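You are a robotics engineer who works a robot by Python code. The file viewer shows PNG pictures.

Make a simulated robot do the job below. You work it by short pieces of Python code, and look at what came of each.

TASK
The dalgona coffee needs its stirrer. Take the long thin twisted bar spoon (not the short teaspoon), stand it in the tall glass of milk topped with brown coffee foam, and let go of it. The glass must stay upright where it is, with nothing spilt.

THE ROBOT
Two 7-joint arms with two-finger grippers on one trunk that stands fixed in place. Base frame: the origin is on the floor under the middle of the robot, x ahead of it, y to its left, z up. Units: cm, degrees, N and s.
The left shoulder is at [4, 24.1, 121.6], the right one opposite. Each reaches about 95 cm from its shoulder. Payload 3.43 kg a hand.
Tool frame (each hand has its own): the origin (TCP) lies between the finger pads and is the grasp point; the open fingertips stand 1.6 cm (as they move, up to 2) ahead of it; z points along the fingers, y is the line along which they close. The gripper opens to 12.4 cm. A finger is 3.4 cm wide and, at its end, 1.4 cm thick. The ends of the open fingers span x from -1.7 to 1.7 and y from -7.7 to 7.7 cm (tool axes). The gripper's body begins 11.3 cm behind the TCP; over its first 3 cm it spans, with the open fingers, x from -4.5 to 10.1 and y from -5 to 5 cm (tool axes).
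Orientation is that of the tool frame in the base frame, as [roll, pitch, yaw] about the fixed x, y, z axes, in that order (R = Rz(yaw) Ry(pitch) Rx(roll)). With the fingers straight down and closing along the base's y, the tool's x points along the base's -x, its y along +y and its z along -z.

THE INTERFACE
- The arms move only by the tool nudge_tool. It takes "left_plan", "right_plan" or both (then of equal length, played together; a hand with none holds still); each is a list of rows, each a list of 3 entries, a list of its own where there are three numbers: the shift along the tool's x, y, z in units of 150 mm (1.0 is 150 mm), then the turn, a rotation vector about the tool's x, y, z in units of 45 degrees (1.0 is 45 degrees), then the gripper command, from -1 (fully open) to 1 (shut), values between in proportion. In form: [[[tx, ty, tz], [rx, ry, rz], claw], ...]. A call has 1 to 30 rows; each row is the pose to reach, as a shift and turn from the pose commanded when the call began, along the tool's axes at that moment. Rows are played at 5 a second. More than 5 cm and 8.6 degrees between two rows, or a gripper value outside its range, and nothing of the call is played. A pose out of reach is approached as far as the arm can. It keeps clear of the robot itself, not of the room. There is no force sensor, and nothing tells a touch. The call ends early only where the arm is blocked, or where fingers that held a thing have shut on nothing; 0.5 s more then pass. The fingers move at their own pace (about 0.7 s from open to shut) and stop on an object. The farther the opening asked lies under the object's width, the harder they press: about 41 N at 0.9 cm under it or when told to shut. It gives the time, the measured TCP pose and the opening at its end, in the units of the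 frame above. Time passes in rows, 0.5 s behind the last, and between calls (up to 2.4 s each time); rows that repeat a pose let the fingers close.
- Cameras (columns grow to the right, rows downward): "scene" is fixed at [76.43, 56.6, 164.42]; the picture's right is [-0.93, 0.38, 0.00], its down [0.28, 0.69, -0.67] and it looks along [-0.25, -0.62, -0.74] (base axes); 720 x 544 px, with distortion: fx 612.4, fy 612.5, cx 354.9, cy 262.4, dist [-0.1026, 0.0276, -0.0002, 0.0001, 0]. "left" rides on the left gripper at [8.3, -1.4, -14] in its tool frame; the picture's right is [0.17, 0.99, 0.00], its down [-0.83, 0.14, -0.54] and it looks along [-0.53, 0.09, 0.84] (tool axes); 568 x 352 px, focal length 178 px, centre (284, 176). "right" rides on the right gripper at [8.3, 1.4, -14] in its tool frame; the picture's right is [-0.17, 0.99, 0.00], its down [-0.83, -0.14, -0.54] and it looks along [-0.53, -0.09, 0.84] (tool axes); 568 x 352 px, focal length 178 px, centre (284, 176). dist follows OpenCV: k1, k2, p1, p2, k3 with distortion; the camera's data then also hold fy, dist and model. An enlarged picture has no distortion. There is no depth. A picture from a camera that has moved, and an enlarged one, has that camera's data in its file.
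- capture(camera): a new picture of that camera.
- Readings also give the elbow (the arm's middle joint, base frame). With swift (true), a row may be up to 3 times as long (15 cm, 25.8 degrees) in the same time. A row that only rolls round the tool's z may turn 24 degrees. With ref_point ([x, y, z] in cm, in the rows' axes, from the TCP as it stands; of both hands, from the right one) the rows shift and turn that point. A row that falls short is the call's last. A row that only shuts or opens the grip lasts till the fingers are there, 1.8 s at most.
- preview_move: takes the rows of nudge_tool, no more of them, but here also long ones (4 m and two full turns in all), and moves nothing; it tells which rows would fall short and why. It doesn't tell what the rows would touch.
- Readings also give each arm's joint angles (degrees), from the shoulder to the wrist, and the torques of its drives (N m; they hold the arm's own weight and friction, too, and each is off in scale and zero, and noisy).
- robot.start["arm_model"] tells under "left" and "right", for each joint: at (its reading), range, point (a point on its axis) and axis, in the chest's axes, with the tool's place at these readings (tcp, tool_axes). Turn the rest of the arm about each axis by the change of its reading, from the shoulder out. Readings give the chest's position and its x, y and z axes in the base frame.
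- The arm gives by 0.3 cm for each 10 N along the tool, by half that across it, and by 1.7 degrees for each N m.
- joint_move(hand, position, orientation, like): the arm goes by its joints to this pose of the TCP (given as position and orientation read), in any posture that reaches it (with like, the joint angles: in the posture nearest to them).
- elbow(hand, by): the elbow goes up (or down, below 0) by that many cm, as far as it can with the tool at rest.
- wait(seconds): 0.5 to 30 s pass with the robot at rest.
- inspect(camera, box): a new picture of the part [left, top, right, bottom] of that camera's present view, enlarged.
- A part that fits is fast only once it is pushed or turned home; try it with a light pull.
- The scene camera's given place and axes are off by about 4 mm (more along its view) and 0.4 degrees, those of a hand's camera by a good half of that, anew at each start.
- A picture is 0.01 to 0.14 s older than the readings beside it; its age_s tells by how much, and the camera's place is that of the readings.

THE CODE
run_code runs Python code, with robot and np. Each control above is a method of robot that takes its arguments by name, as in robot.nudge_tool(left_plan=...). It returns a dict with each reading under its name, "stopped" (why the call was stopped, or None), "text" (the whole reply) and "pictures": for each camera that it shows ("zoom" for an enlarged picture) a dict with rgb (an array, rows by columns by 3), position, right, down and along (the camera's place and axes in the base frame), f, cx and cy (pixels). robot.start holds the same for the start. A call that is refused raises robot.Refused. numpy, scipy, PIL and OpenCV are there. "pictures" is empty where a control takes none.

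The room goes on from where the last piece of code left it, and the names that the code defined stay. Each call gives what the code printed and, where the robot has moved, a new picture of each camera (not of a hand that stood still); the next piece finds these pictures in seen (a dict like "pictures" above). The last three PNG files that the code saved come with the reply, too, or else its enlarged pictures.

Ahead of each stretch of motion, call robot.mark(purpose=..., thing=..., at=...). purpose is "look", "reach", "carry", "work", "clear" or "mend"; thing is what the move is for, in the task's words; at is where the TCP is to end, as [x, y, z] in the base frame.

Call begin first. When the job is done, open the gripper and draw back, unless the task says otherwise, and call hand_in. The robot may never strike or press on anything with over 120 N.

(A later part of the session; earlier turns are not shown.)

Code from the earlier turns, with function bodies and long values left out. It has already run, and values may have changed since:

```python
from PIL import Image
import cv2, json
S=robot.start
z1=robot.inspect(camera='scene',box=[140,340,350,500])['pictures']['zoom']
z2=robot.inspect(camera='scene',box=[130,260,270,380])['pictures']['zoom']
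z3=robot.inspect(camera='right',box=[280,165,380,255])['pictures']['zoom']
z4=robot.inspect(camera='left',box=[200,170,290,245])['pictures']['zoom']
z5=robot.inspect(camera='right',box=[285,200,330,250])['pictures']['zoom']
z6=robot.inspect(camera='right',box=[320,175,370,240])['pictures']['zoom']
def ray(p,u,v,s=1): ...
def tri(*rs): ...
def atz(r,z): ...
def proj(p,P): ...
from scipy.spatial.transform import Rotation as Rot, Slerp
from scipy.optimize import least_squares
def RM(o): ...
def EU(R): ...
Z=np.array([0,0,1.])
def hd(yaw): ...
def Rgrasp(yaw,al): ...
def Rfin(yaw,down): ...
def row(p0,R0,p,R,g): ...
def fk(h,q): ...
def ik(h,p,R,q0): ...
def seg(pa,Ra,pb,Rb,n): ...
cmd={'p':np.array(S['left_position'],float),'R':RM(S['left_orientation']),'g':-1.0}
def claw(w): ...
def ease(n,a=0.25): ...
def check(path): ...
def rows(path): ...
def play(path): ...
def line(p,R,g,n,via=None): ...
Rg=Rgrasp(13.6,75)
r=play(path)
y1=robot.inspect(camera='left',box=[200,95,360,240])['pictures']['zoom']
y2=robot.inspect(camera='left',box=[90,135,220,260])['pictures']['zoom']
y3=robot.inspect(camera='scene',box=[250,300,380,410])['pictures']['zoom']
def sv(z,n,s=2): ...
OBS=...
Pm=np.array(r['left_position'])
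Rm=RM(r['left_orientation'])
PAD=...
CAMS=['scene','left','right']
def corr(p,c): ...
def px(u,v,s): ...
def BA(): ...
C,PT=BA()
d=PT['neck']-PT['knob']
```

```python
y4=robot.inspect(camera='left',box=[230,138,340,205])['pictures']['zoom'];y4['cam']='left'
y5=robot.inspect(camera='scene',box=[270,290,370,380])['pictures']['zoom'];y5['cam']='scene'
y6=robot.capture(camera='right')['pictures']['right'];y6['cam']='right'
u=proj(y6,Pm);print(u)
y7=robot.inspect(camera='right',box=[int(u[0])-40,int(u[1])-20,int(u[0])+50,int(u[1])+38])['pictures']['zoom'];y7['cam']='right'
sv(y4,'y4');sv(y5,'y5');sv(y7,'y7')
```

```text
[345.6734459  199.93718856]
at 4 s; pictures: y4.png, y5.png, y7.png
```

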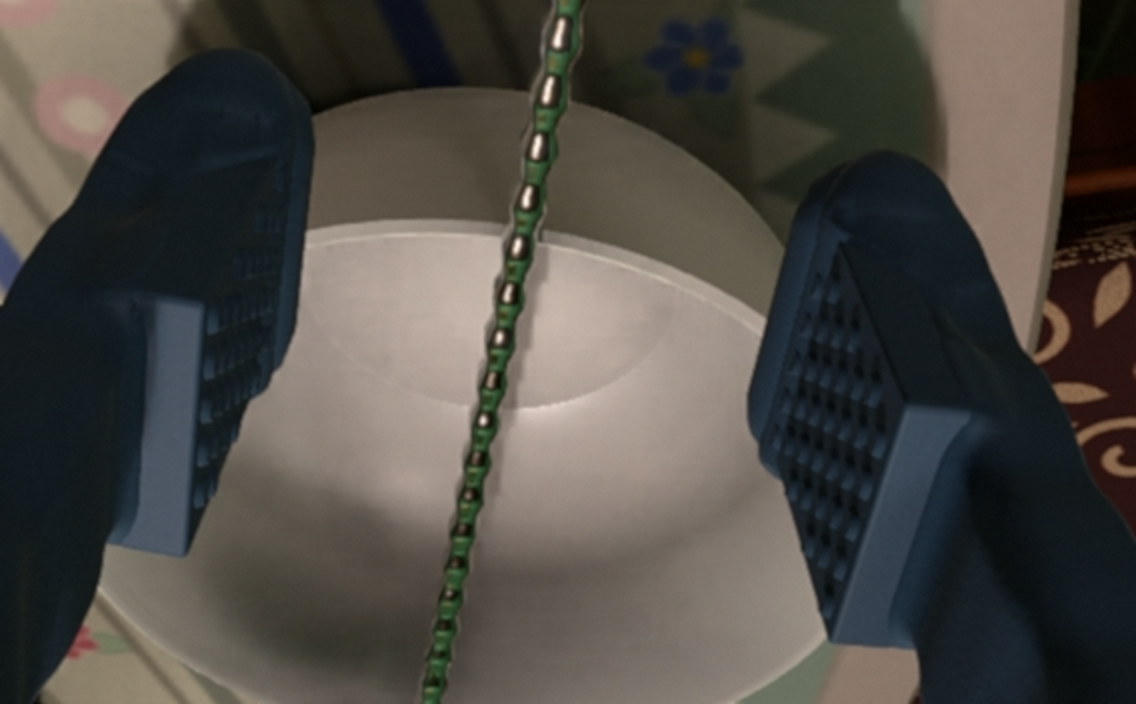

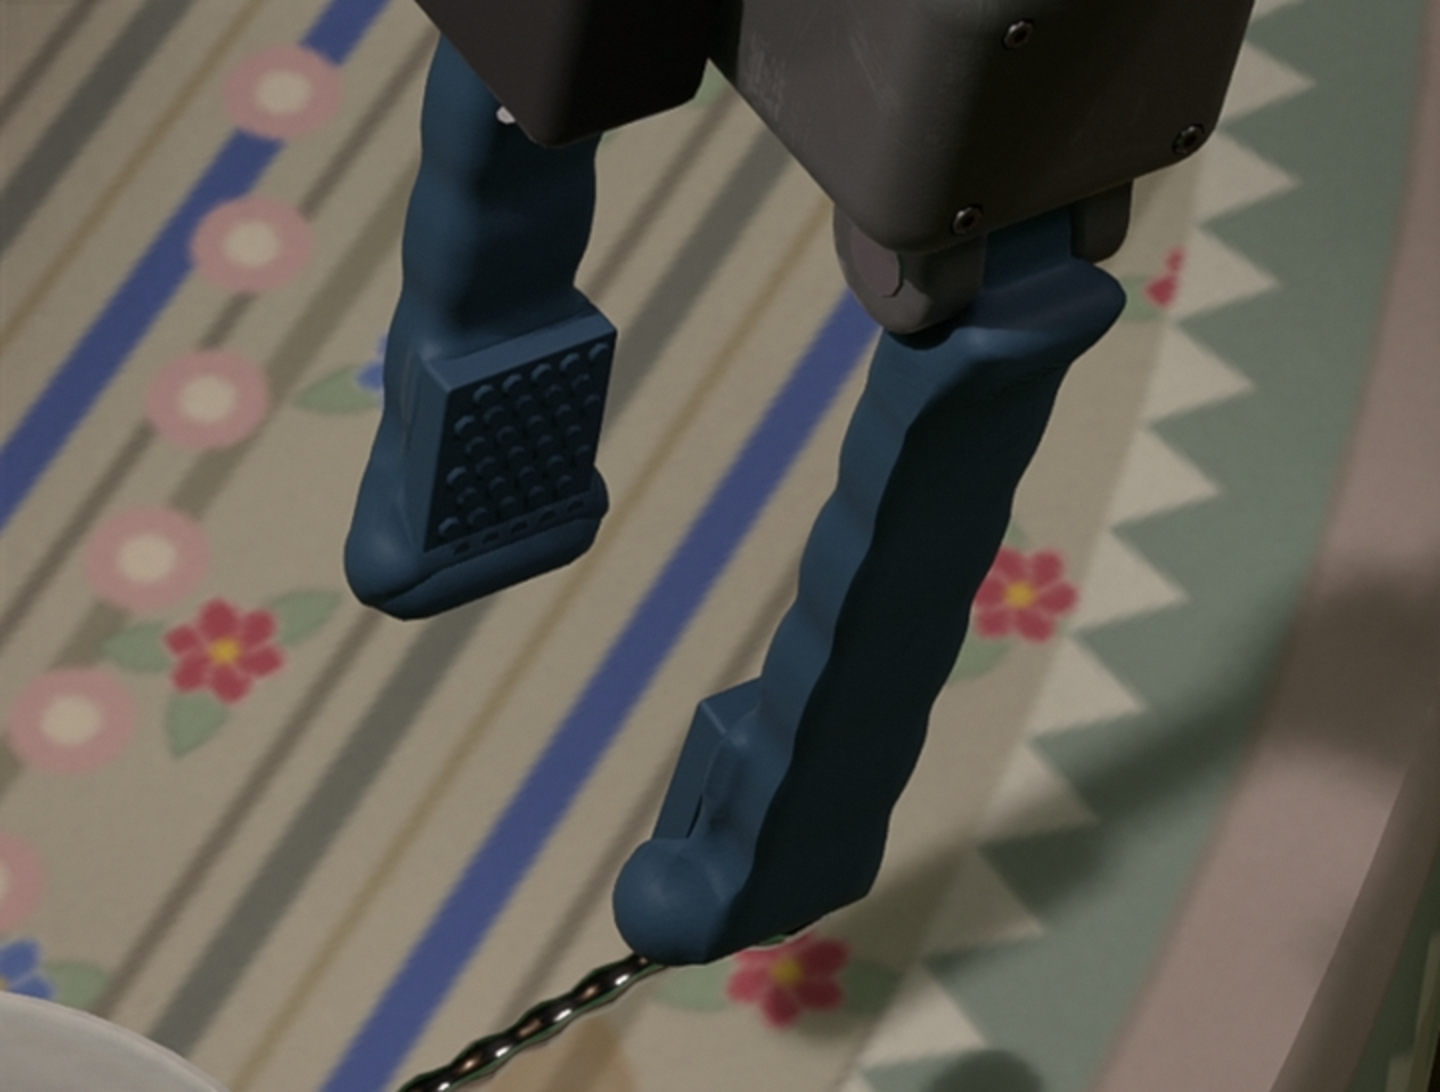

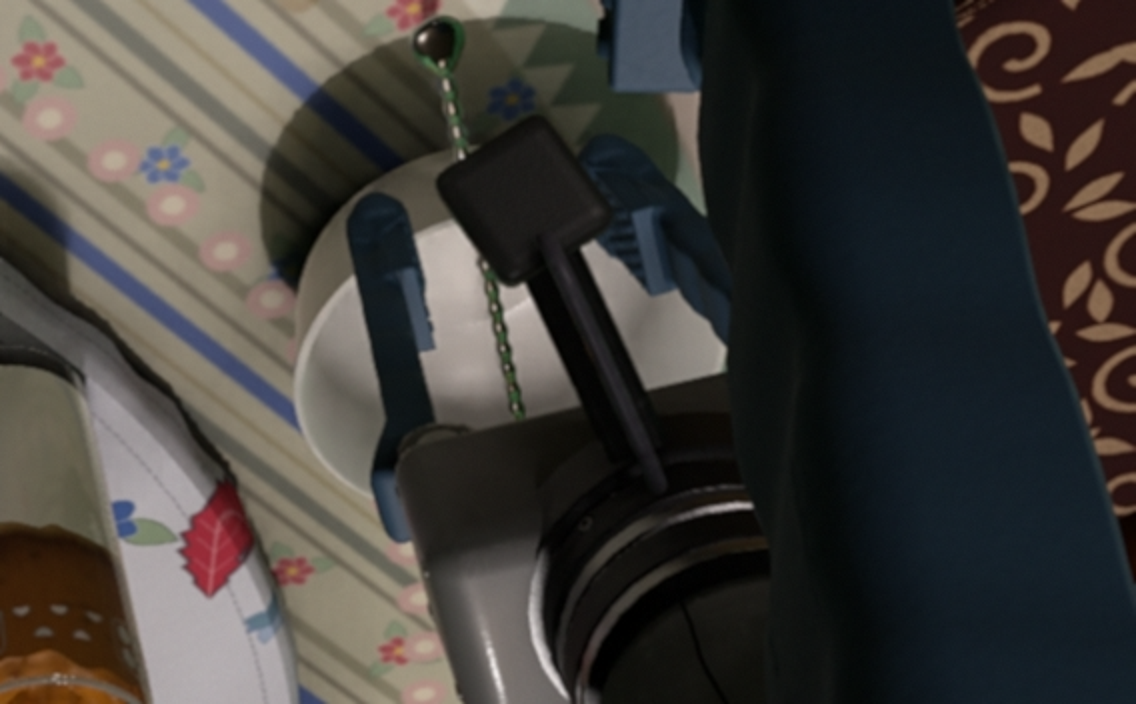

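```python
dd=d/np.linalg.norm(d)
G=PT['kneck']+2.75*dd;G[2]=82.62
off=cmd['p']-Pm;print(G,off)
path=line(G+off,Rg,claw(3.0),7)
path+=[(G+off,Rg,claw(1.6)),(G+off,Rg,1.0)]
robot.mark(purpose='reach',thing='long twisted bar spoon',at=G.round(2).tolist())
r=play(path)
g1=robot.inspect(camera='left',box=[215,115,355,300])['pictures']['zoom'];g1['cam']='left'
g2=robot.inspect(camera='scene',box=[140,340,350,500])['pictures']['zoom'];g2['cam']='scene'
sv(g1,'g1');sv(g2,'g2',1)
```

```text
[64.98608498  8.14762769 82.62      ] [ 0.17906587 -0.0360148  -0.10851922]
steps (np.float64(1.4641516090465192), np.float64(3.933503433417223e-15))
stopped None {'time': 7.0, 'left_position': [65.07, 8.07, 82.65], 'left_orientation': [-179.9, 15.1, -166.3], 'left_finger_gap': 0.0, 'left_joint angles': [76.3, 18.0, -93.0, 74.1, -141.8, 89.3, -131.9], 'left_joint torques': [26.87, 0.28, 9.57, 1.63, -0.3, -0.02, 0.07], 'left_elbow': [38.81, 32.51, 113.0], "left joints allow a turn about the tool's z of": [50.0, -310.0]}
cmd [65.17  8.11 82.51] [ 180.    15.  -166.4]
at 7 s; pictures: scene, left, g1.png, g2.png
```

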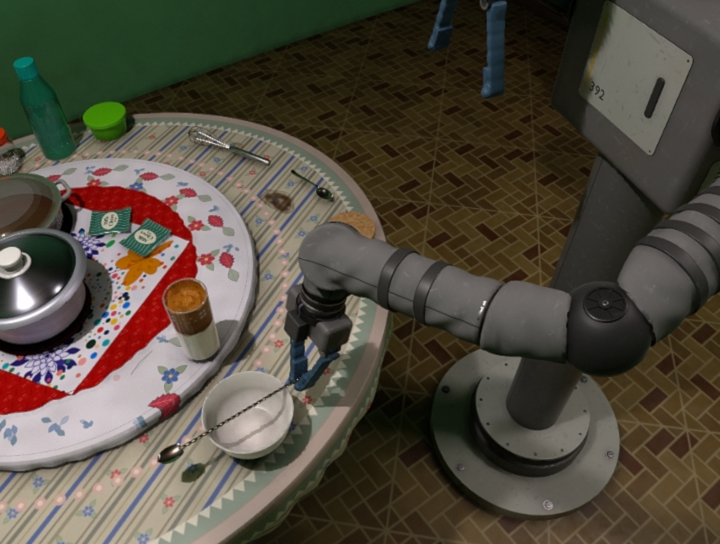

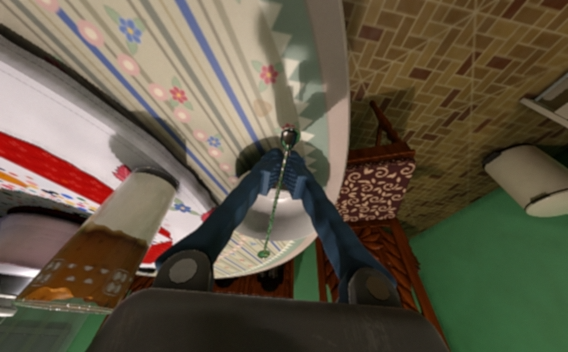

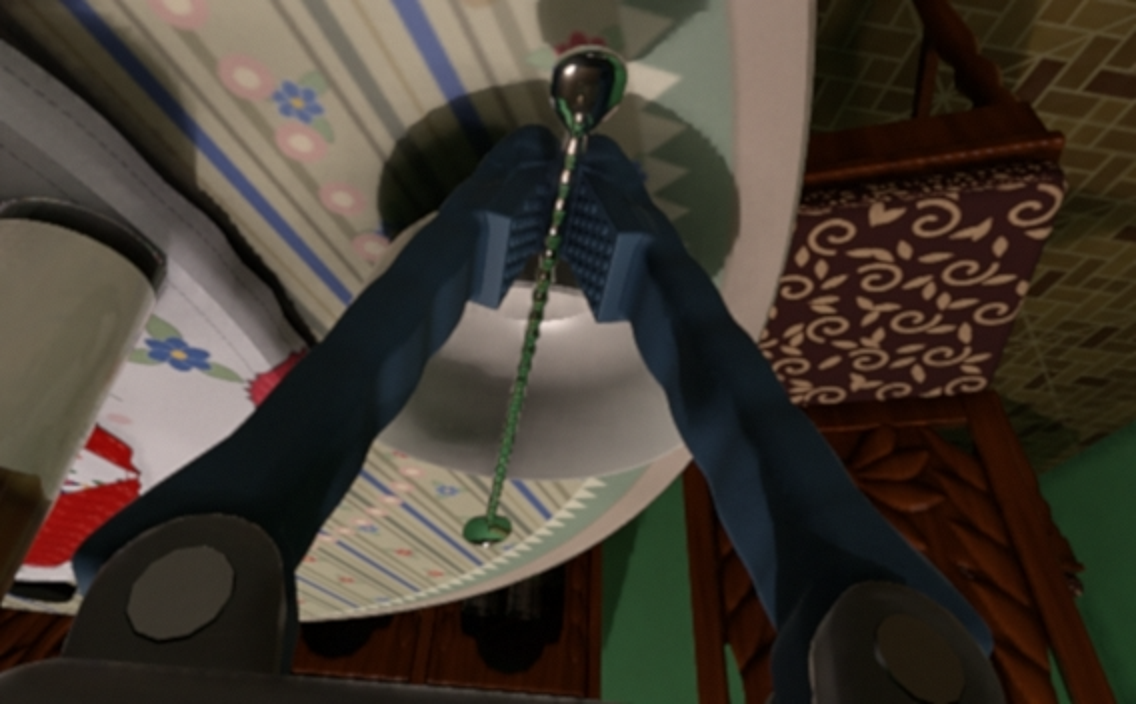

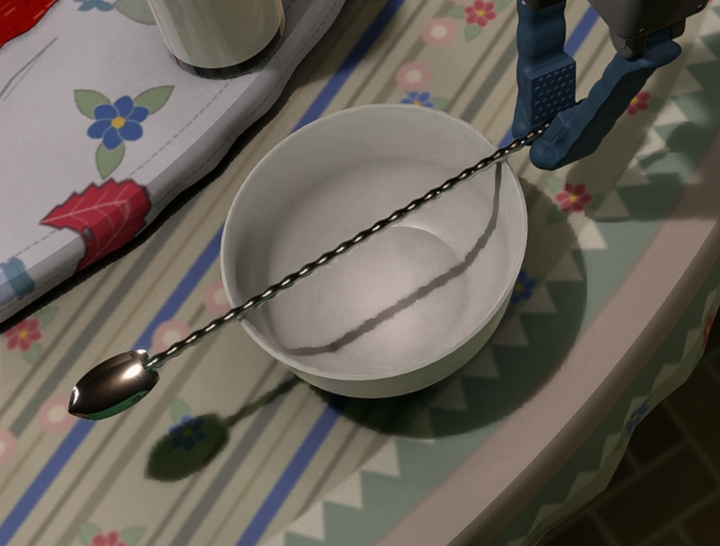

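```python
g3=robot.inspect(camera='left',box=[250,140,320,200])['pictures']['zoom'];g3['cam']='left'
g4=robot.inspect(camera='scene',box=[275,350,335,400])['pictures']['zoom'];g4['cam']='scene'
def svb(z,n,s=2,gam=0.55):
    a=(255*(z['rgb']/255.)**gam).astype(np.uint8);im=Image.fromarray(a);im.resize((int(im.width*s),int(im.height*s)),Image.BICUBIC).save(n+'.png')
svb(g3,'g3');svb(g4,'g4')
df=np.abs(cv2.GaussianBlur(g2['rgb'].astype(float),(0,0),0.8)-cv2.GaussianBlur(z1['rgb'].astype(float),(0,0),0.8))
Image.fromarray(np.clip(df*5,0,255).astype(np.uint8)).save('df.png')
print(r['text'])
```

```text
time: 7.0
left_position: [65.07, 8.07, 82.65]
left_orientation: [-179.9, 15.1, -166.3]
left_finger_gap: 0.0
left_joint angles: [76.3, 18.0, -93.0, 74.1, -141.8, 89.3, -131.9]
left_joint torques: [26.87, 0.28, 9.57, 1.63, -0.3, -0.02, 0.07]
left_elbow: [38.81, 32.51, 113.0]
right_position: [32.75, -9.37, 119.66]
right_orientation: [179.9, -0.1, -176.1]
right_finger_gap: 12.4
right_joint angles: [112.6, 32.9, -72.7, 122.2, -104.1, 129.6, -134.6]
right_joint torques: [11.42, -2.89, 7.35, -6.06, -0.19, 0.07, -0.09]
right_elbow: [33.5, -41.69, 135.03]
left joints allow a turn about the tool's z of: [50.0, -310.0]
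chest position: [-0.04, 0.04, 121.62]
chest axes: [[1.0, 0.0, 0.0], [0.0, 1.0, 0.0], [0.0, 0.0, 1.0]]
at 7 s; pictures: g3.png, g4.png, df.png
```

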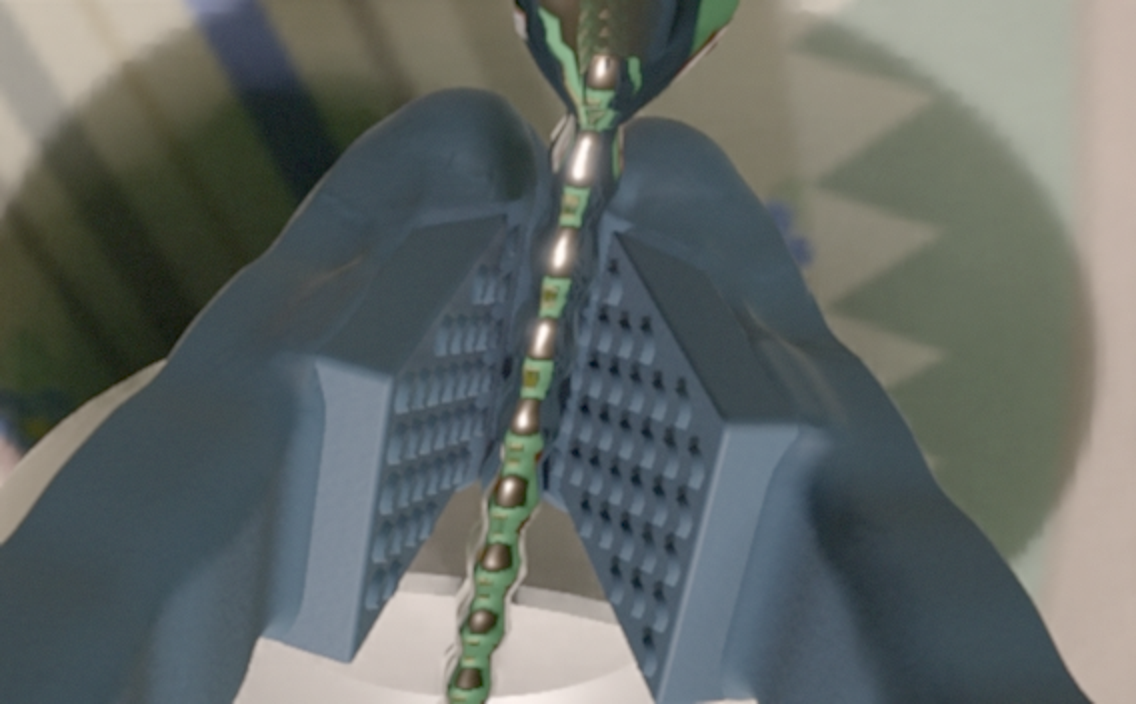

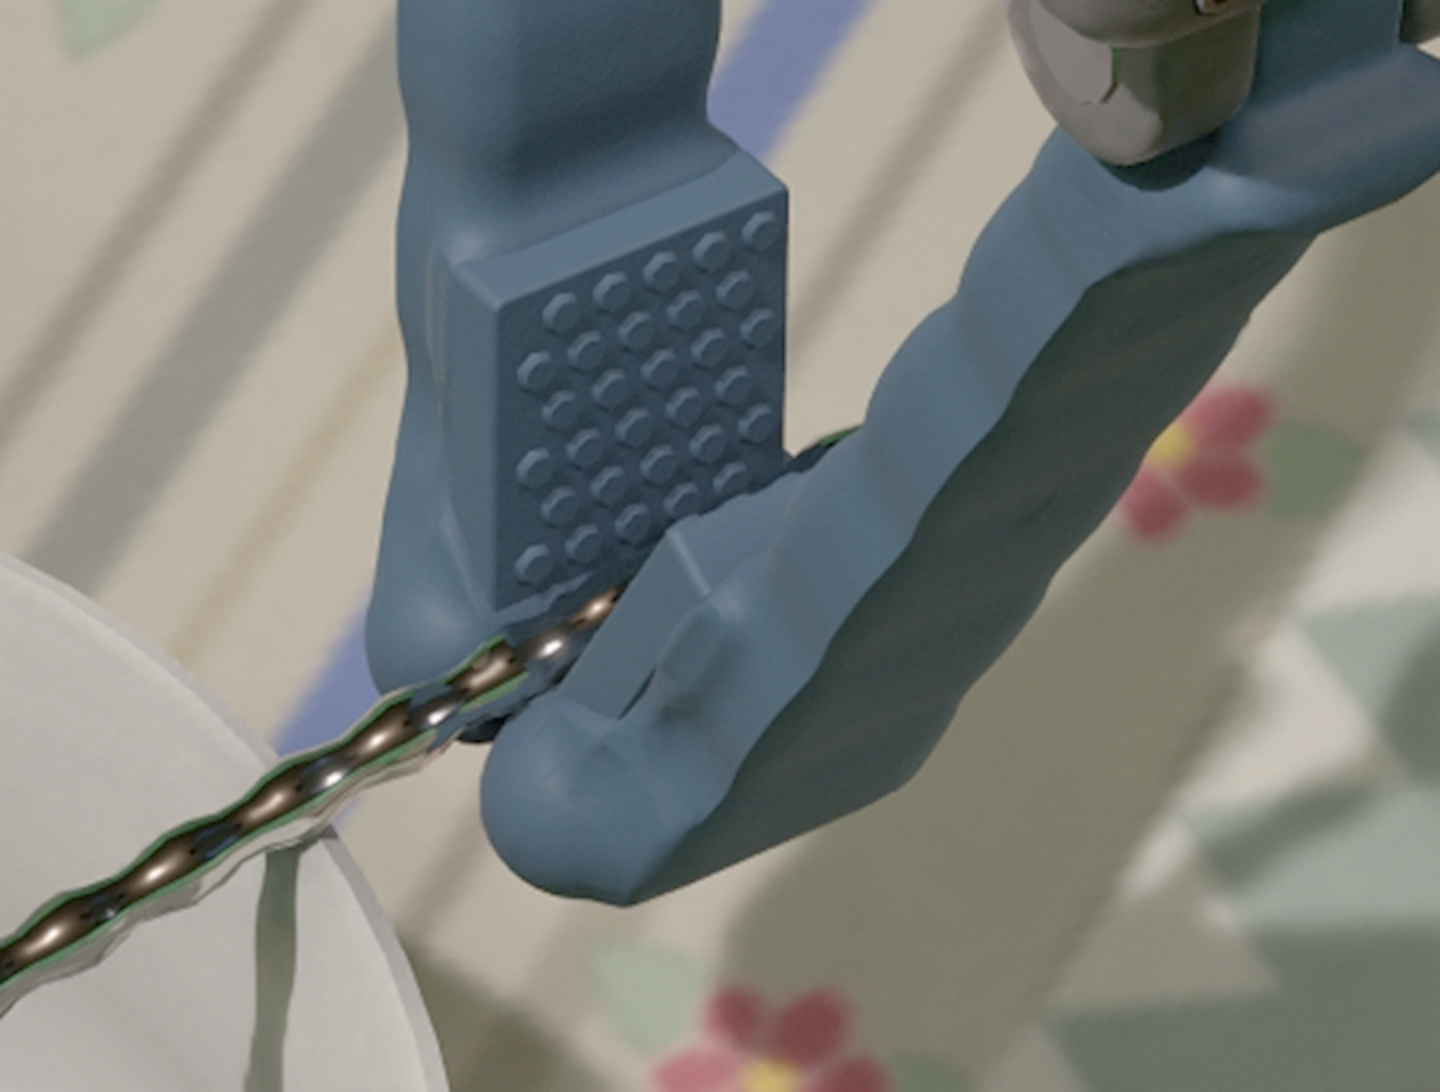

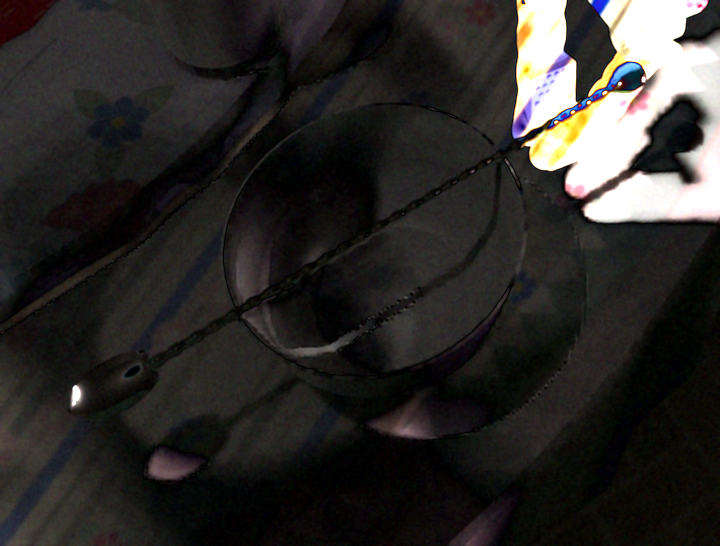

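```python
Pc=np.array(r['left_position']);Rc=RM(r['left_orientation'])
def tr(p,u,v,s,P,R):
    o,d_=ray(corr(p,C),u,v,s);return R.T@(o-P),R.T@d_
cl={'L rear+':((393,378),(787,190)),'L rear-':((350,660),(498,305)),'R rear-':((657,705),(668,530)),'L front-':((478,478),(496,610)),'R front-':((550,490),(555,693)),'L front+':((507,214),(782,497))}
for n,(a,b) in cl.items(): print('shut',n,tri(tr(g3,*a,2,Pc,Rc),tr(g4,*b,2,Pc,Rc)))
op={'L rear+':((204,302),(616,331)),'L rear-':((186,555),(447,388)),'R rear-':((832,641),(701,704)),'L front+':((277,157),(590,495))}
for n,(a,b) in op.items(): print('4.5',n,tri(tr(y4,*a,2,Pm,Rm),tr(y5,*b,2,Pm,Rm)))
def atax(r_,i,v): o,d_=r_;return o+d_*(v-o[i])/d_[i]
for n,a in {'Lf':(507,214),'Rf':(617,232),'Lr':(393,378),'Rr':(724,424)}.items(): print('shut',n,atax(tr(g3,*a,2,Pc,Rc),0,1.19).round(2))
for n,a in {'Lf':(277,157),'Rf':(842,243),'Lr':(204,302),'Rr':(906,403)}.items(): print('4.5',n,atax(tr(y4,*a,2,Pm,Rm),0,1.19).round(2))
for n,a in {'crease-':(440,570),'crease+':(590,515),'end-':(412,618),'end+':(585,556)}.items(): print(n,[atax(tr(y5,*a,2,Pm,Rm),1,yy).round(2) for yy in(-2.25,-2.45)])
print('knob',atax(tr(g1,588,86,2,Pc,Rc),1,0).round(2),[(Rc.T@(PT[n]-Pc)).round(2) for n in('knob','kneck','rimn')])
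k1=robot.inspect(camera='right',box=[185,150,240,215])['pictures']['zoom']
k2=robot.inspect(camera='scene',box=[415,10,470,58])['pictures']['zoom']
u=proj(y6,Pc)
k3=robot.inspect(camera='right',box=[int(u[0])-25,int(u[1])-16,int(u[0])+25,int(u[1])+16])['pictures']['zoom']
svb(k1,'k1');svb(k2,'k2',1.5);svb(k3,'k3')
```

```text
shut L rear+ (array([ 1.16, -0.93, -2.33]), [0.0, 0.0])
shut L rear- (array([-1.25, -0.95, -2.3 ]), [0.01, 0.01])
shut R rear- (array([-1.27,  1.28, -2.33]), [0.01, 0.01])
shut L front- (array([-1.26, -0.15,  0.19]), [0.06, 0.06])
shut R front- (array([-1.27,  0.53,  0.26]), [0.03, 0.03])
shut L front+ (array([ 1.16, -0.22,  0.26]), [0.02, 0.02])
4.5 L rear+ (array([ 1.24, -2.72, -1.77]), [0.02, 0.02])
4.5 L rear- (array([-1.2 , -2.74, -1.78]), [0.01, 0.01])
4.5 R rear- (array([-1.2 ,  2.77, -1.76]), [0.03, 0.03])
4.5 L front+ (array([ 1.22, -2.49,  0.91]), [0.04, 0.04])
shut Lf [ 1.19 -0.23  0.19]
shut Rf [1.19 0.61 0.16]
shut Lr [ 1.19 -0.93 -2.38]
shut Rr [ 1.19  1.26 -2.37]
4.5 Lf [ 1.19 -2.53  0.93]
4.5 Rf [1.19 2.58 0.91]
4.5 Lr [ 1.19 -2.74 -1.71]
4.5 Rr [ 1.19  2.75 -1.72]
crease- [array([-1.1 , -2.25,  1.  ]), array([-0.92, -2.45,  1.28])]
crease+ [array([ 1.12, -2.25,  1.03]), array([ 1.31, -2.45,  1.31])]
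end- [array([-1.38, -2.25,  1.74]), array([-1.2 , -2.45,  2.03])]
end+ [array([ 1.21, -2.25,  1.82]), array([ 1.4 , -2.45,  2.1 ])]
knob [ 4.42  0.   -3.14] [array([ 3.79,  0.08, -1.05]), array([ 2.71,  0.1 , -0.77]), array([-2.89,  0.06,  0.99])]
at 7 s; pictures: k1.png, k2.png, k3.png
```

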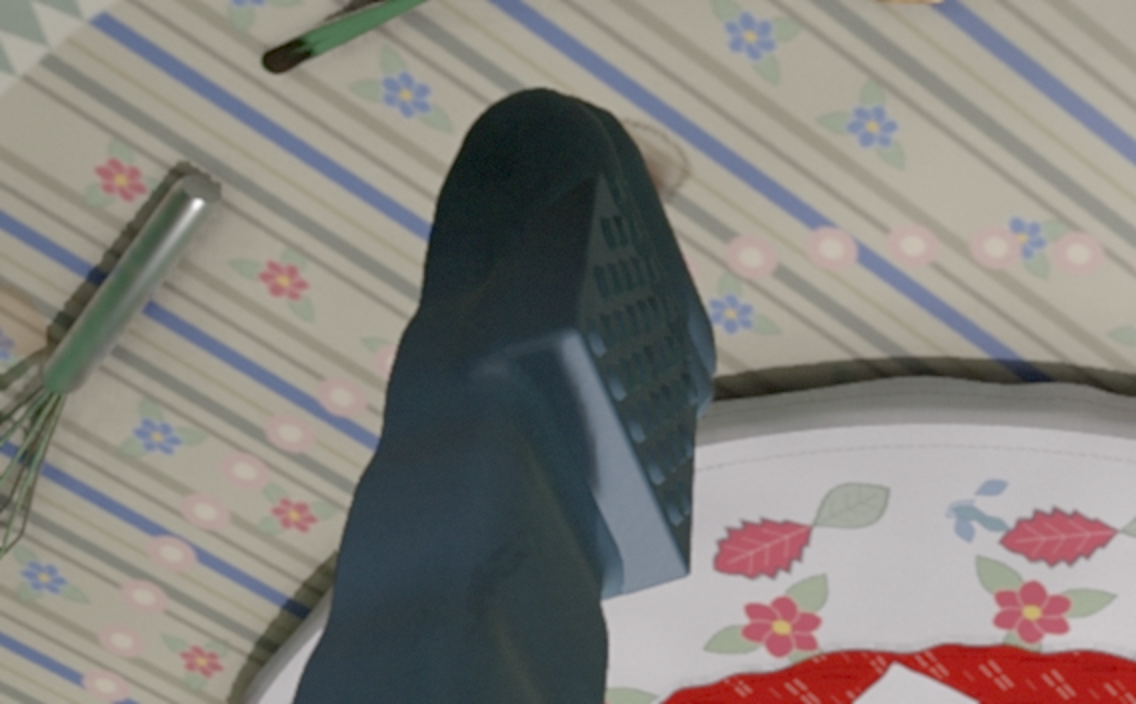

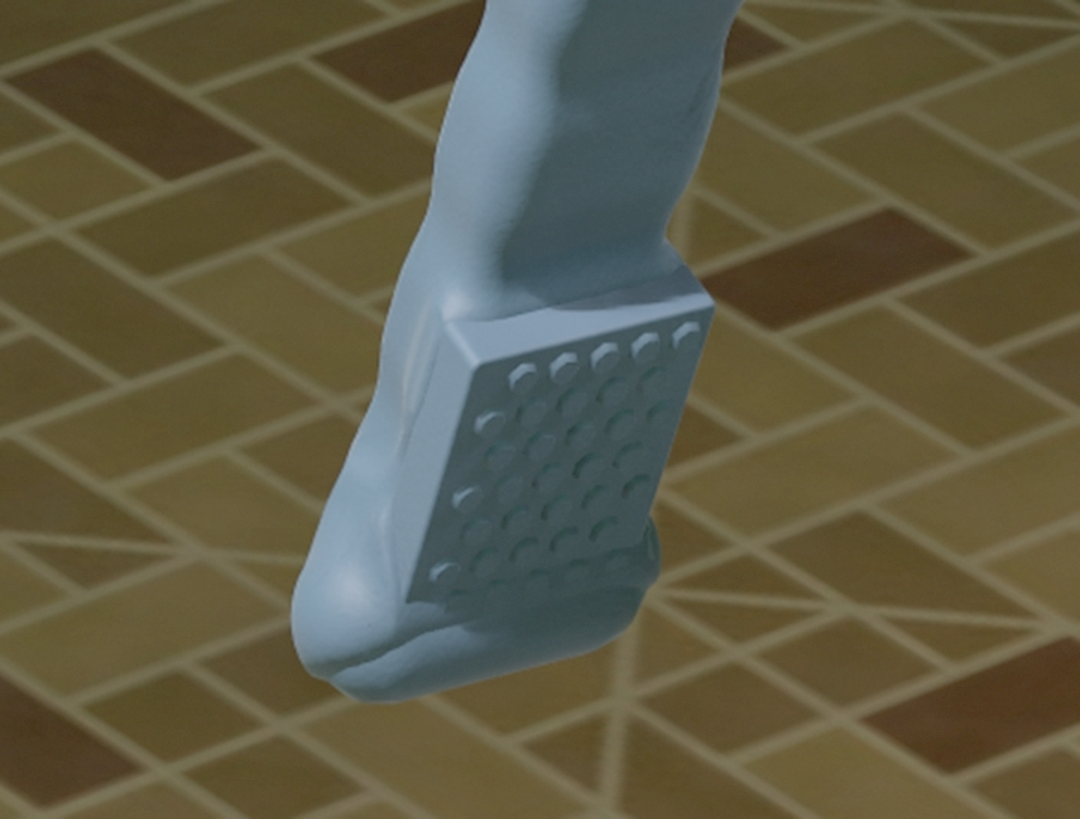

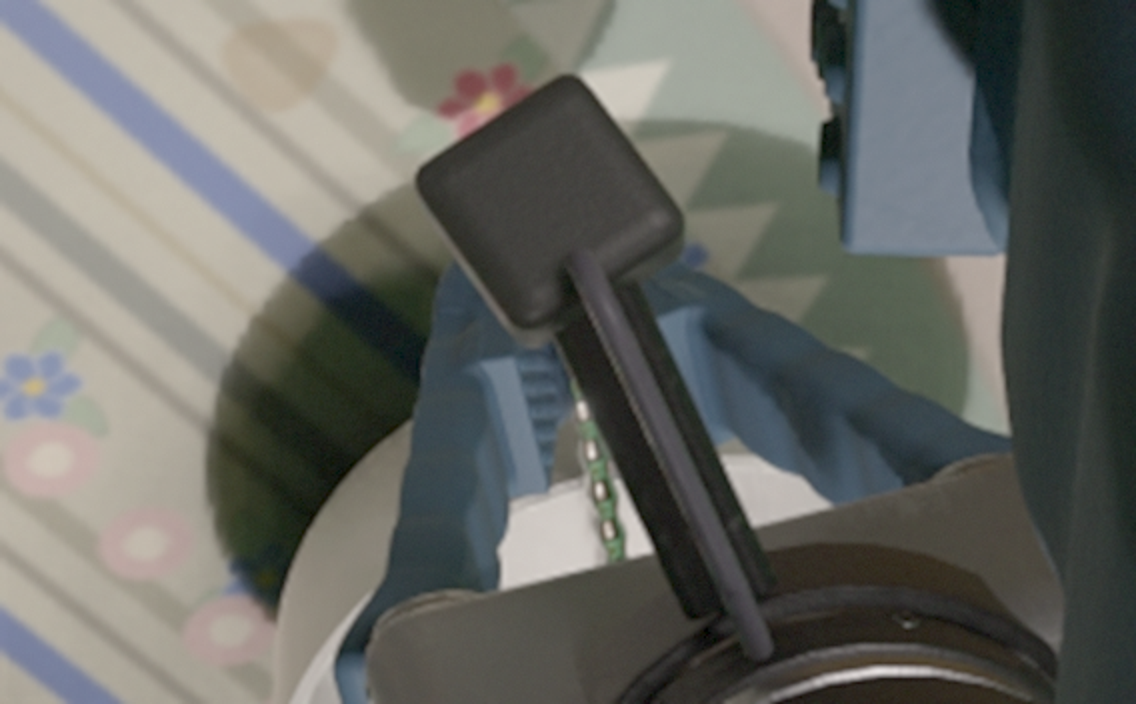

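```python
def plane(p,a,b,s,P,R):
    o,d1=tr(p,*a,s,P,R);_,d2=tr(p,*b,s,P,R);n=np.cross(d1,d2);n/=np.linalg.norm(n);return n,n@o
def lineat(pl1,pl2,x):
    return np.linalg.solve(np.array([pl1[0],pl2[0],[1,0,0]]),[pl1[1],pl2[1],x]).round(2)
A=plane(g3,(588,145),(467,690),2,Pc,Rc);B=plane(g4,(0,972),(500,672),2,Pc,Rc)
for x in(-3,-1.5,0,1.5): print(lineat(A,B,x))
print('stem width',atax(tr(g3,481,530,2,Pc,Rc),2,0.5)-atax(tr(g3,533,537,2,Pc,Rc),2,0.5),atax(tr(g3,468,560,2,Pc,Rc),2,0.5)-atax(tr(g3,528,570,2,Pc,Rc),2,0.5))
# silhouettes of the lip as lines in (y,z) at x=0
def yz(pl): n,c=pl;k=np.hypot(n[1],n[2]);return np.array([n[1],n[2],c])/k,round(n[0],3)
print('4.5 L inner',yz(plane(y4,(312,160),(298,320),2,Pm,Rm)))
print('4.5 R inner',yz(plane(y4,(789,235),(751,385),2,Pm,Rm)))
print('4.5 L scene',yz(plane(y5,(425,616),(575,561),2,Pm,Rm)))
print('4.5 R scene outer end',yz(plane(y5,(715,961),(866,896),2,Pm,Rm)))
print('shut R scene outer end',yz(plane(g4,(635,903),(900,789),2,Pc,Rc)))
Pr=np.array(S['right_position']);Rr=RM(S['right_orientation']);k1['cam']='right';k2['cam']='scene'
for n,(a,b) in {'rear+':((578,330),(714,305)),'rear-':((690,573),(476,364)),'front+':((600,175),(640,545))}.items(): print('open',n,tri(tr(k1,*a,2,Pr,Rr),tr(k2,*b,1.5,Pr,Rr)))
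print('open L scene',yz(plane(k2,(400,700),(600,648),1.5,Pr,Rr)))
print('open L inner',yz(plane(k1,(640,150),(690,275),2,Pr,Rr)))
```

```text
[-3.    0.19  0.72]
[-1.5   0.19  0.32]
[ 0.    0.19 -0.09]
[ 1.5   0.19 -0.49]
stem width [ 1.92277018e-04 -4.46469115e-01  0.00000000e+00] [ 2.13355872e-02 -5.23316842e-01  1.77635684e-15]
4.5 L inner (array([-0.99723531, -0.07430839,  2.13063263]), np.float64(-0.015))
4.5 R inner (array([-0.9765472 ,  0.21530344, -1.85456012]), np.float64(-0.009))
4.5 L scene (array([ 0.81560348,  0.57861123, -0.7812073 ]), np.float64(-0.011))
4.5 R scene outer end (array([0.85537083, 0.51801616, 4.26492545]), np.float64(0.006))
shut R scene outer end (array([0.8647593 , 0.50218657, 2.1845061 ]), np.float64(-0.007))
open rear+ (array([ 1.33, -5.6 , -2.11]), [0.05, 0.05])
open rear- (array([-1.1 , -5.61, -2.09]), [0.05, 0.05])
open front+ (array([ 1.33, -6.28,  0.46]), [0.03, 0.03])
open L scene (array([ 0.55175246,  0.83400793, -2.33249957]), np.float64(0.001))
open L inner (array([-0.89639211, -0.44326198,  5.03782057]), np.float64(0.01))
at 7 s; pictures: none, as the robot has not moved
```

```python
st={'shut':((-1.11,-2.34),(-0.41,0.21)),'4.5':((-2.74,-1.75),(-2.55,0.91)),'open':((-5.6,-2.1),(-6.28,0.46))}
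def toshut(s,l):
    a,b=map(np.array,st[s]);A_,B_=map(np.array,st['shut'])
    th=np.arctan2(*(B_-A_)[::-1])-np.arctan2(*(b-a)[::-1]);R2=np.array([[np.cos(th),-np.sin(th)],[np.sin(th),np.cos(th)]])
    n=np.array(l[:2]);n2=R2@n;return n2,l[2]-n@b+n2@B_
L=[toshut('4.5',(0.997,0.0743,-2.13)),toshut('4.5',(0.9765,0.2153,-1.855+0.02)),toshut('4.5',(0.8156,0.5786,-0.781)),toshut('4.5',(-0.855,0.518,4.265-0.02)),toshut('open',(0.5518,0.834,-2.332)),toshut('open',(0.896,0.443,-5.038))]
L.sort(key=lambda l:np.arctan2(l[0][1],l[0][0]))
for n,c in L: print(np.degrees(np.arctan2(n[1],n[0])).round(1),round(c,3))
for a,b in zip(L,L[1:]): print(np.linalg.solve([a[0],b[0]],[a[1],b[1]]).round(2))
R90=Rgrasp(13.6,90)
for yw in(-45,-50,-55,-60):
    Rf=Rfin(yw,0)
    W=[(G+[0,0,0.8],R90),(G+[0,0,12],R90),(np.array([79.3,-6.3,121]),Rf),(np.array([79.3,-6.3,105]),Rf),(np.array([79.3,-6.3,103])+4.5*hd(yw),Rfin(yw,12))]
    print(yw,robot.preview_move(left_plan=[row(cmd['p'],cmd['R'],p,R,1) for p,R in W])['text'])
```

```text
-7.0 -0.088
-3.9 -0.038
1.2 0.054
24.1 0.484
26.3 0.475
137.5 2.037
[0.03 0.92]
[0.03 1.03]
[0.03 1.12]
[0.53 0.  ]
[-0.62  2.34]
-45 every row is in reach
-50 every row is in reach
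-55 every row is in reach
-60 every row is in reach
at 7 s; pictures: scene
```

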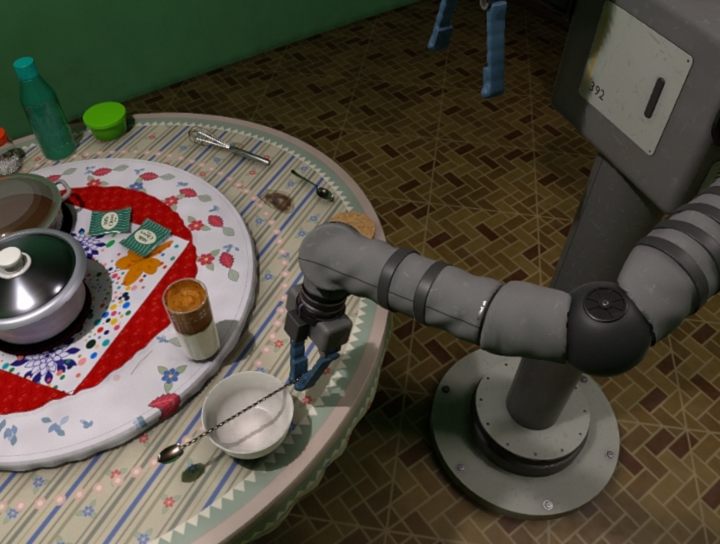

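```python
S0=cmd['p']+Rg@np.array([0,0.02,-0.09])+0.1*dd
G2=S0+0.88*Z
robot.mark(purpose='mend',thing='long twisted bar spoon',at=G2.round(2).tolist())
pth=[(cmd['p'].copy(),cmd['R'],claw(2.0))]+[(p,R,claw(2.0)) for p,R,_ in line(G2,R90,0,5)]
r=play(pth)
Pn=np.array(r['left_position']);Rn=RM(r['left_orientation'])
m1=robot.inspect(camera='left',box=[245,130,325,200])['pictures']['zoom'];m1['cam']='left'
m2=robot.inspect(camera='scene',box=[272,345,337,400])['pictures']['zoom'];m2['cam']='scene'
svb(m1,'m1');svb(m2,'m2')
```

```text
steps (np.float64(0.25855269356396043), np.float64(4.000000000000002))
stopped None {'time': 9.3, 'left_position': [65.2, 8.19, 83.64], 'left_orientation': [180.0, 0.1, -166.3], 'left_finger_gap': 1.96, 'left_joint angles': [78.2, 12.4, -91.3, 56.2, -126.8, 96.4, -151.0], 'left_joint torques': [28.99, -0.74, 7.5, 0.53, 0.05, 0.11, 0.06], 'left_elbow': [39.65, 28.91, 113.86], "left joints allow a turn about the tool's z of": [20.0, -330.0]}
cmd [65.23  8.15 83.48] [ 180.     0.  -166.4]
at 9 s; pictures: scene, left, m1.png, m2.png
```

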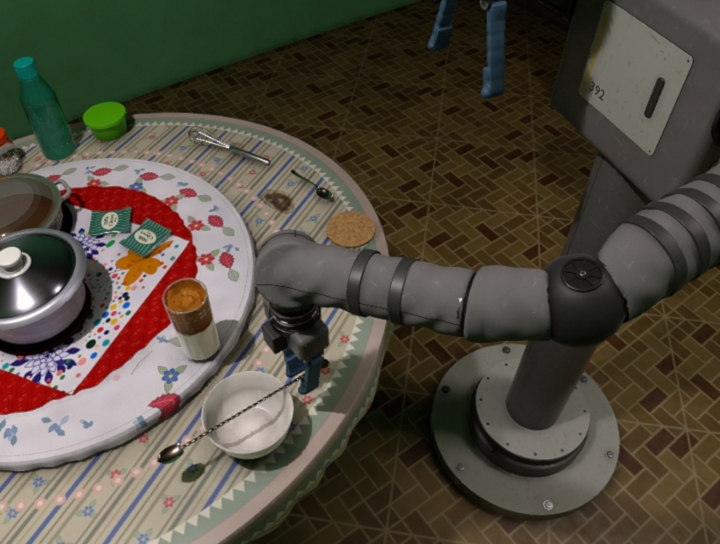

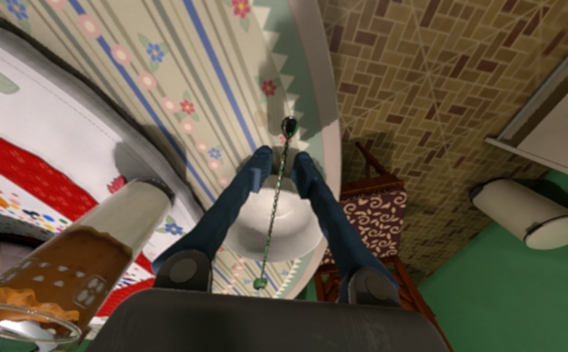

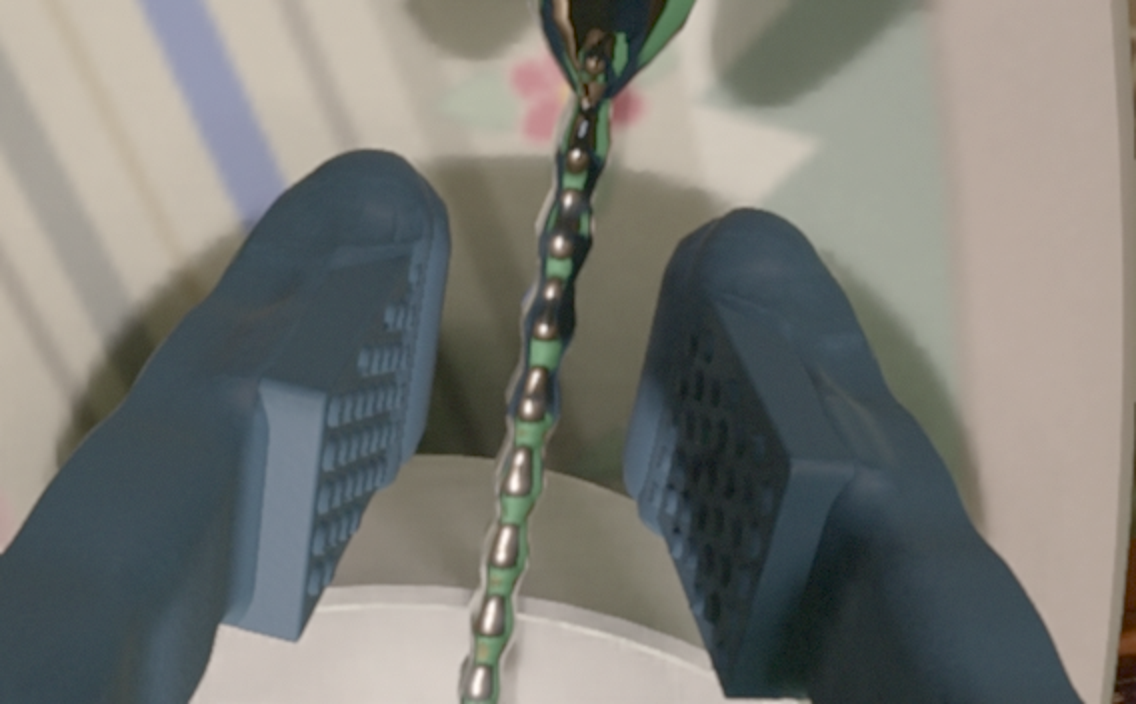

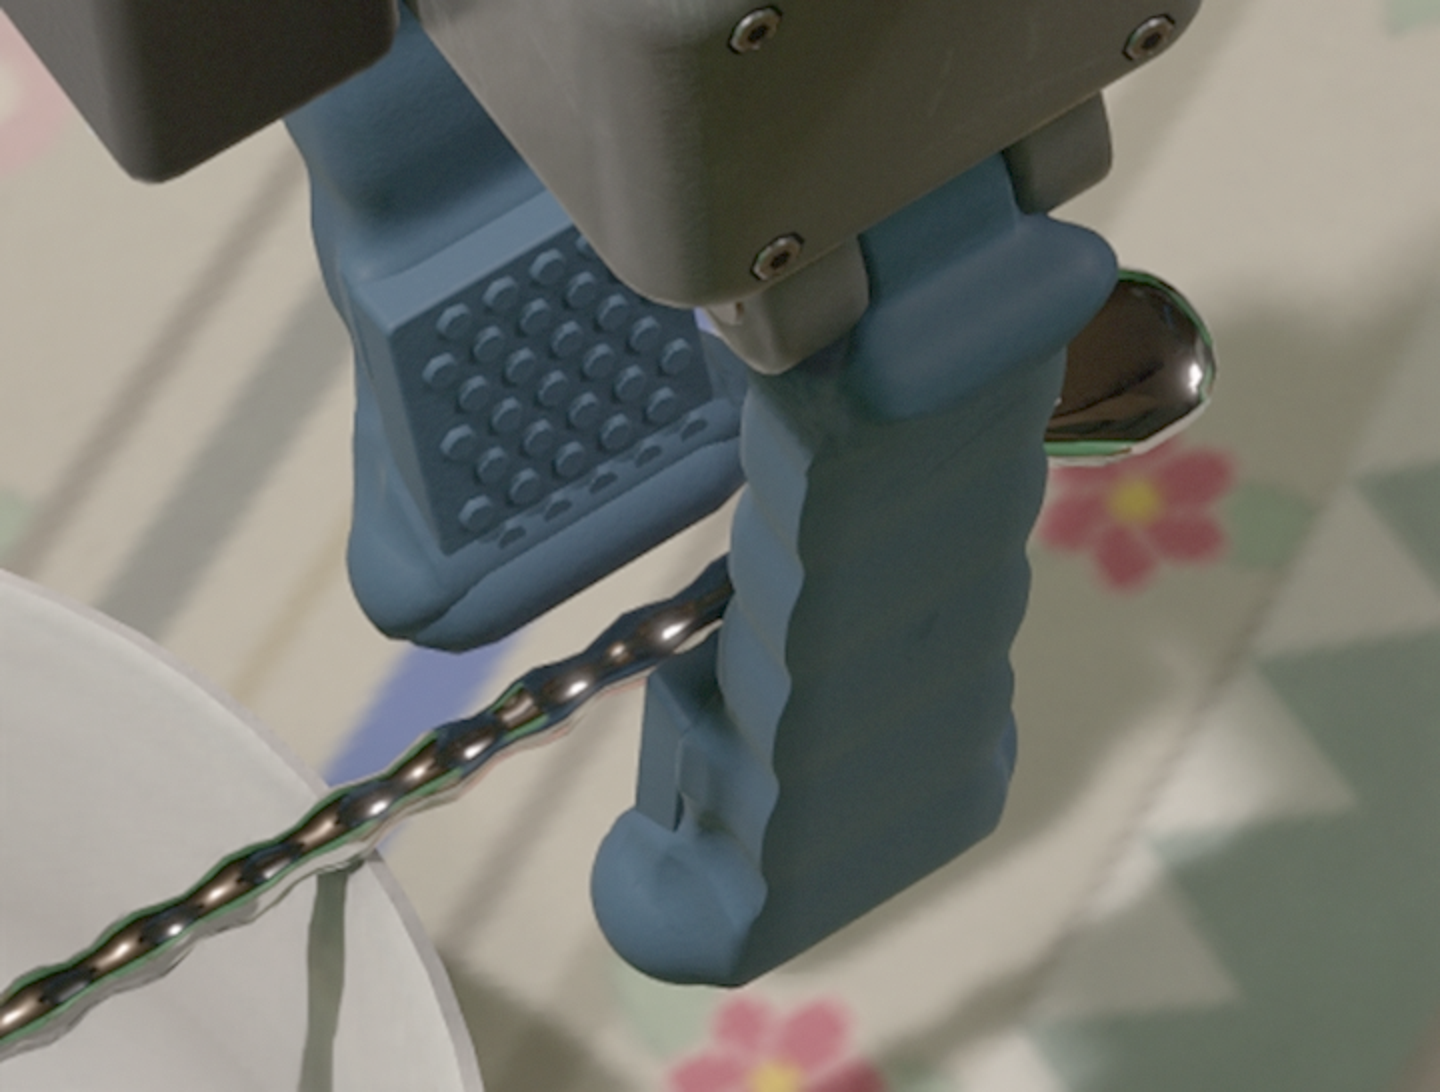

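```python
A=plane(m1,(587,120),(483,680),2,Pn,Rn);B=plane(m2,(0,1024),(715,598),2,Pn,Rn)
for x in(-1.5,0,1.5): print(lineat(A,B,x))
for n,(a,b) in {'L rear-':((299,641),(390,332)),'R rear-':((727,697),(648,680)),'L front+':((413,243),(715,396))}.items(): print(n,tri(tr(m1,*a,2,Pn,Rn),tr(m2,*b,2,Pn,Rn)))
print([(Rn.T@(PT[n]-Pn)).round(2) for n in('knob','kneck','rimn')])
```

```text
[-1.5   0.03  1.03]
[0.   0.02 1.04]
[1.5  0.02 1.04]
L rear- (array([-1.22, -1.81, -1.93]), [0.02, 0.02])
R rear- (array([-1.24,  1.92, -1.9 ]), [0.01, 0.01])
L front+ (array([ 1.3 , -1.36,  0.77]), [0.02, 0.02])
[array([ 4.09, -0.  ,  0.95]), array([2.97, 0.01, 0.95]), array([-2.89, -0.02,  1.2 ])]
at 9 s; pictures: none, as the robot has not moved
```

```python
robot.mark(purpose='reach',thing='long twisted bar spoon',at=G2.round(2).tolist())
r=play([(G2,R90,1.0)])
Pn=np.array(r['left_position']);Rn=RM(r['left_orientation'])
n1=robot.inspect(camera='left',box=[245,130,325,200])['pictures']['zoom'];n1['cam']='left'
n2=robot.inspect(camera='scene',box=[272,345,337,400])['pictures']['zoom'];n2['cam']='scene'
n3=robot.inspect(camera='scene',box=[140,340,350,500])['pictures']['zoom'];n3['cam']='scene'
svb(n1,'n1');svb(n2,'n2',1.5);sv(n3,'n3',1)
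```

```text
steps (np.float64(0.0), np.float64(4.226589381574098e-15))
stopped None {'time': 10.1, 'left_position': [65.2, 8.19, 83.63], 'left_orientation': [180.0, 0.0, -166.3], 'left_finger_gap': 0.34, 'left_joint angles': [78.2, 12.4, -91.3, 56.2, -126.8, 96.4, -151.0], 'left_joint torques': [28.55, 0.25, 7.85, 0.65, 0.08, -0.01, 0.06], 'left_elbow': [39.65, 28.91, 113.86], "left joints allow a turn about the tool's z of": [20.0, -330.0]}
cmd [65.23  8.15 83.48] [ 180.     0.  -166.4]
at 10 s; pictures: scene, left, n1.png, n2.png, n3.png
```

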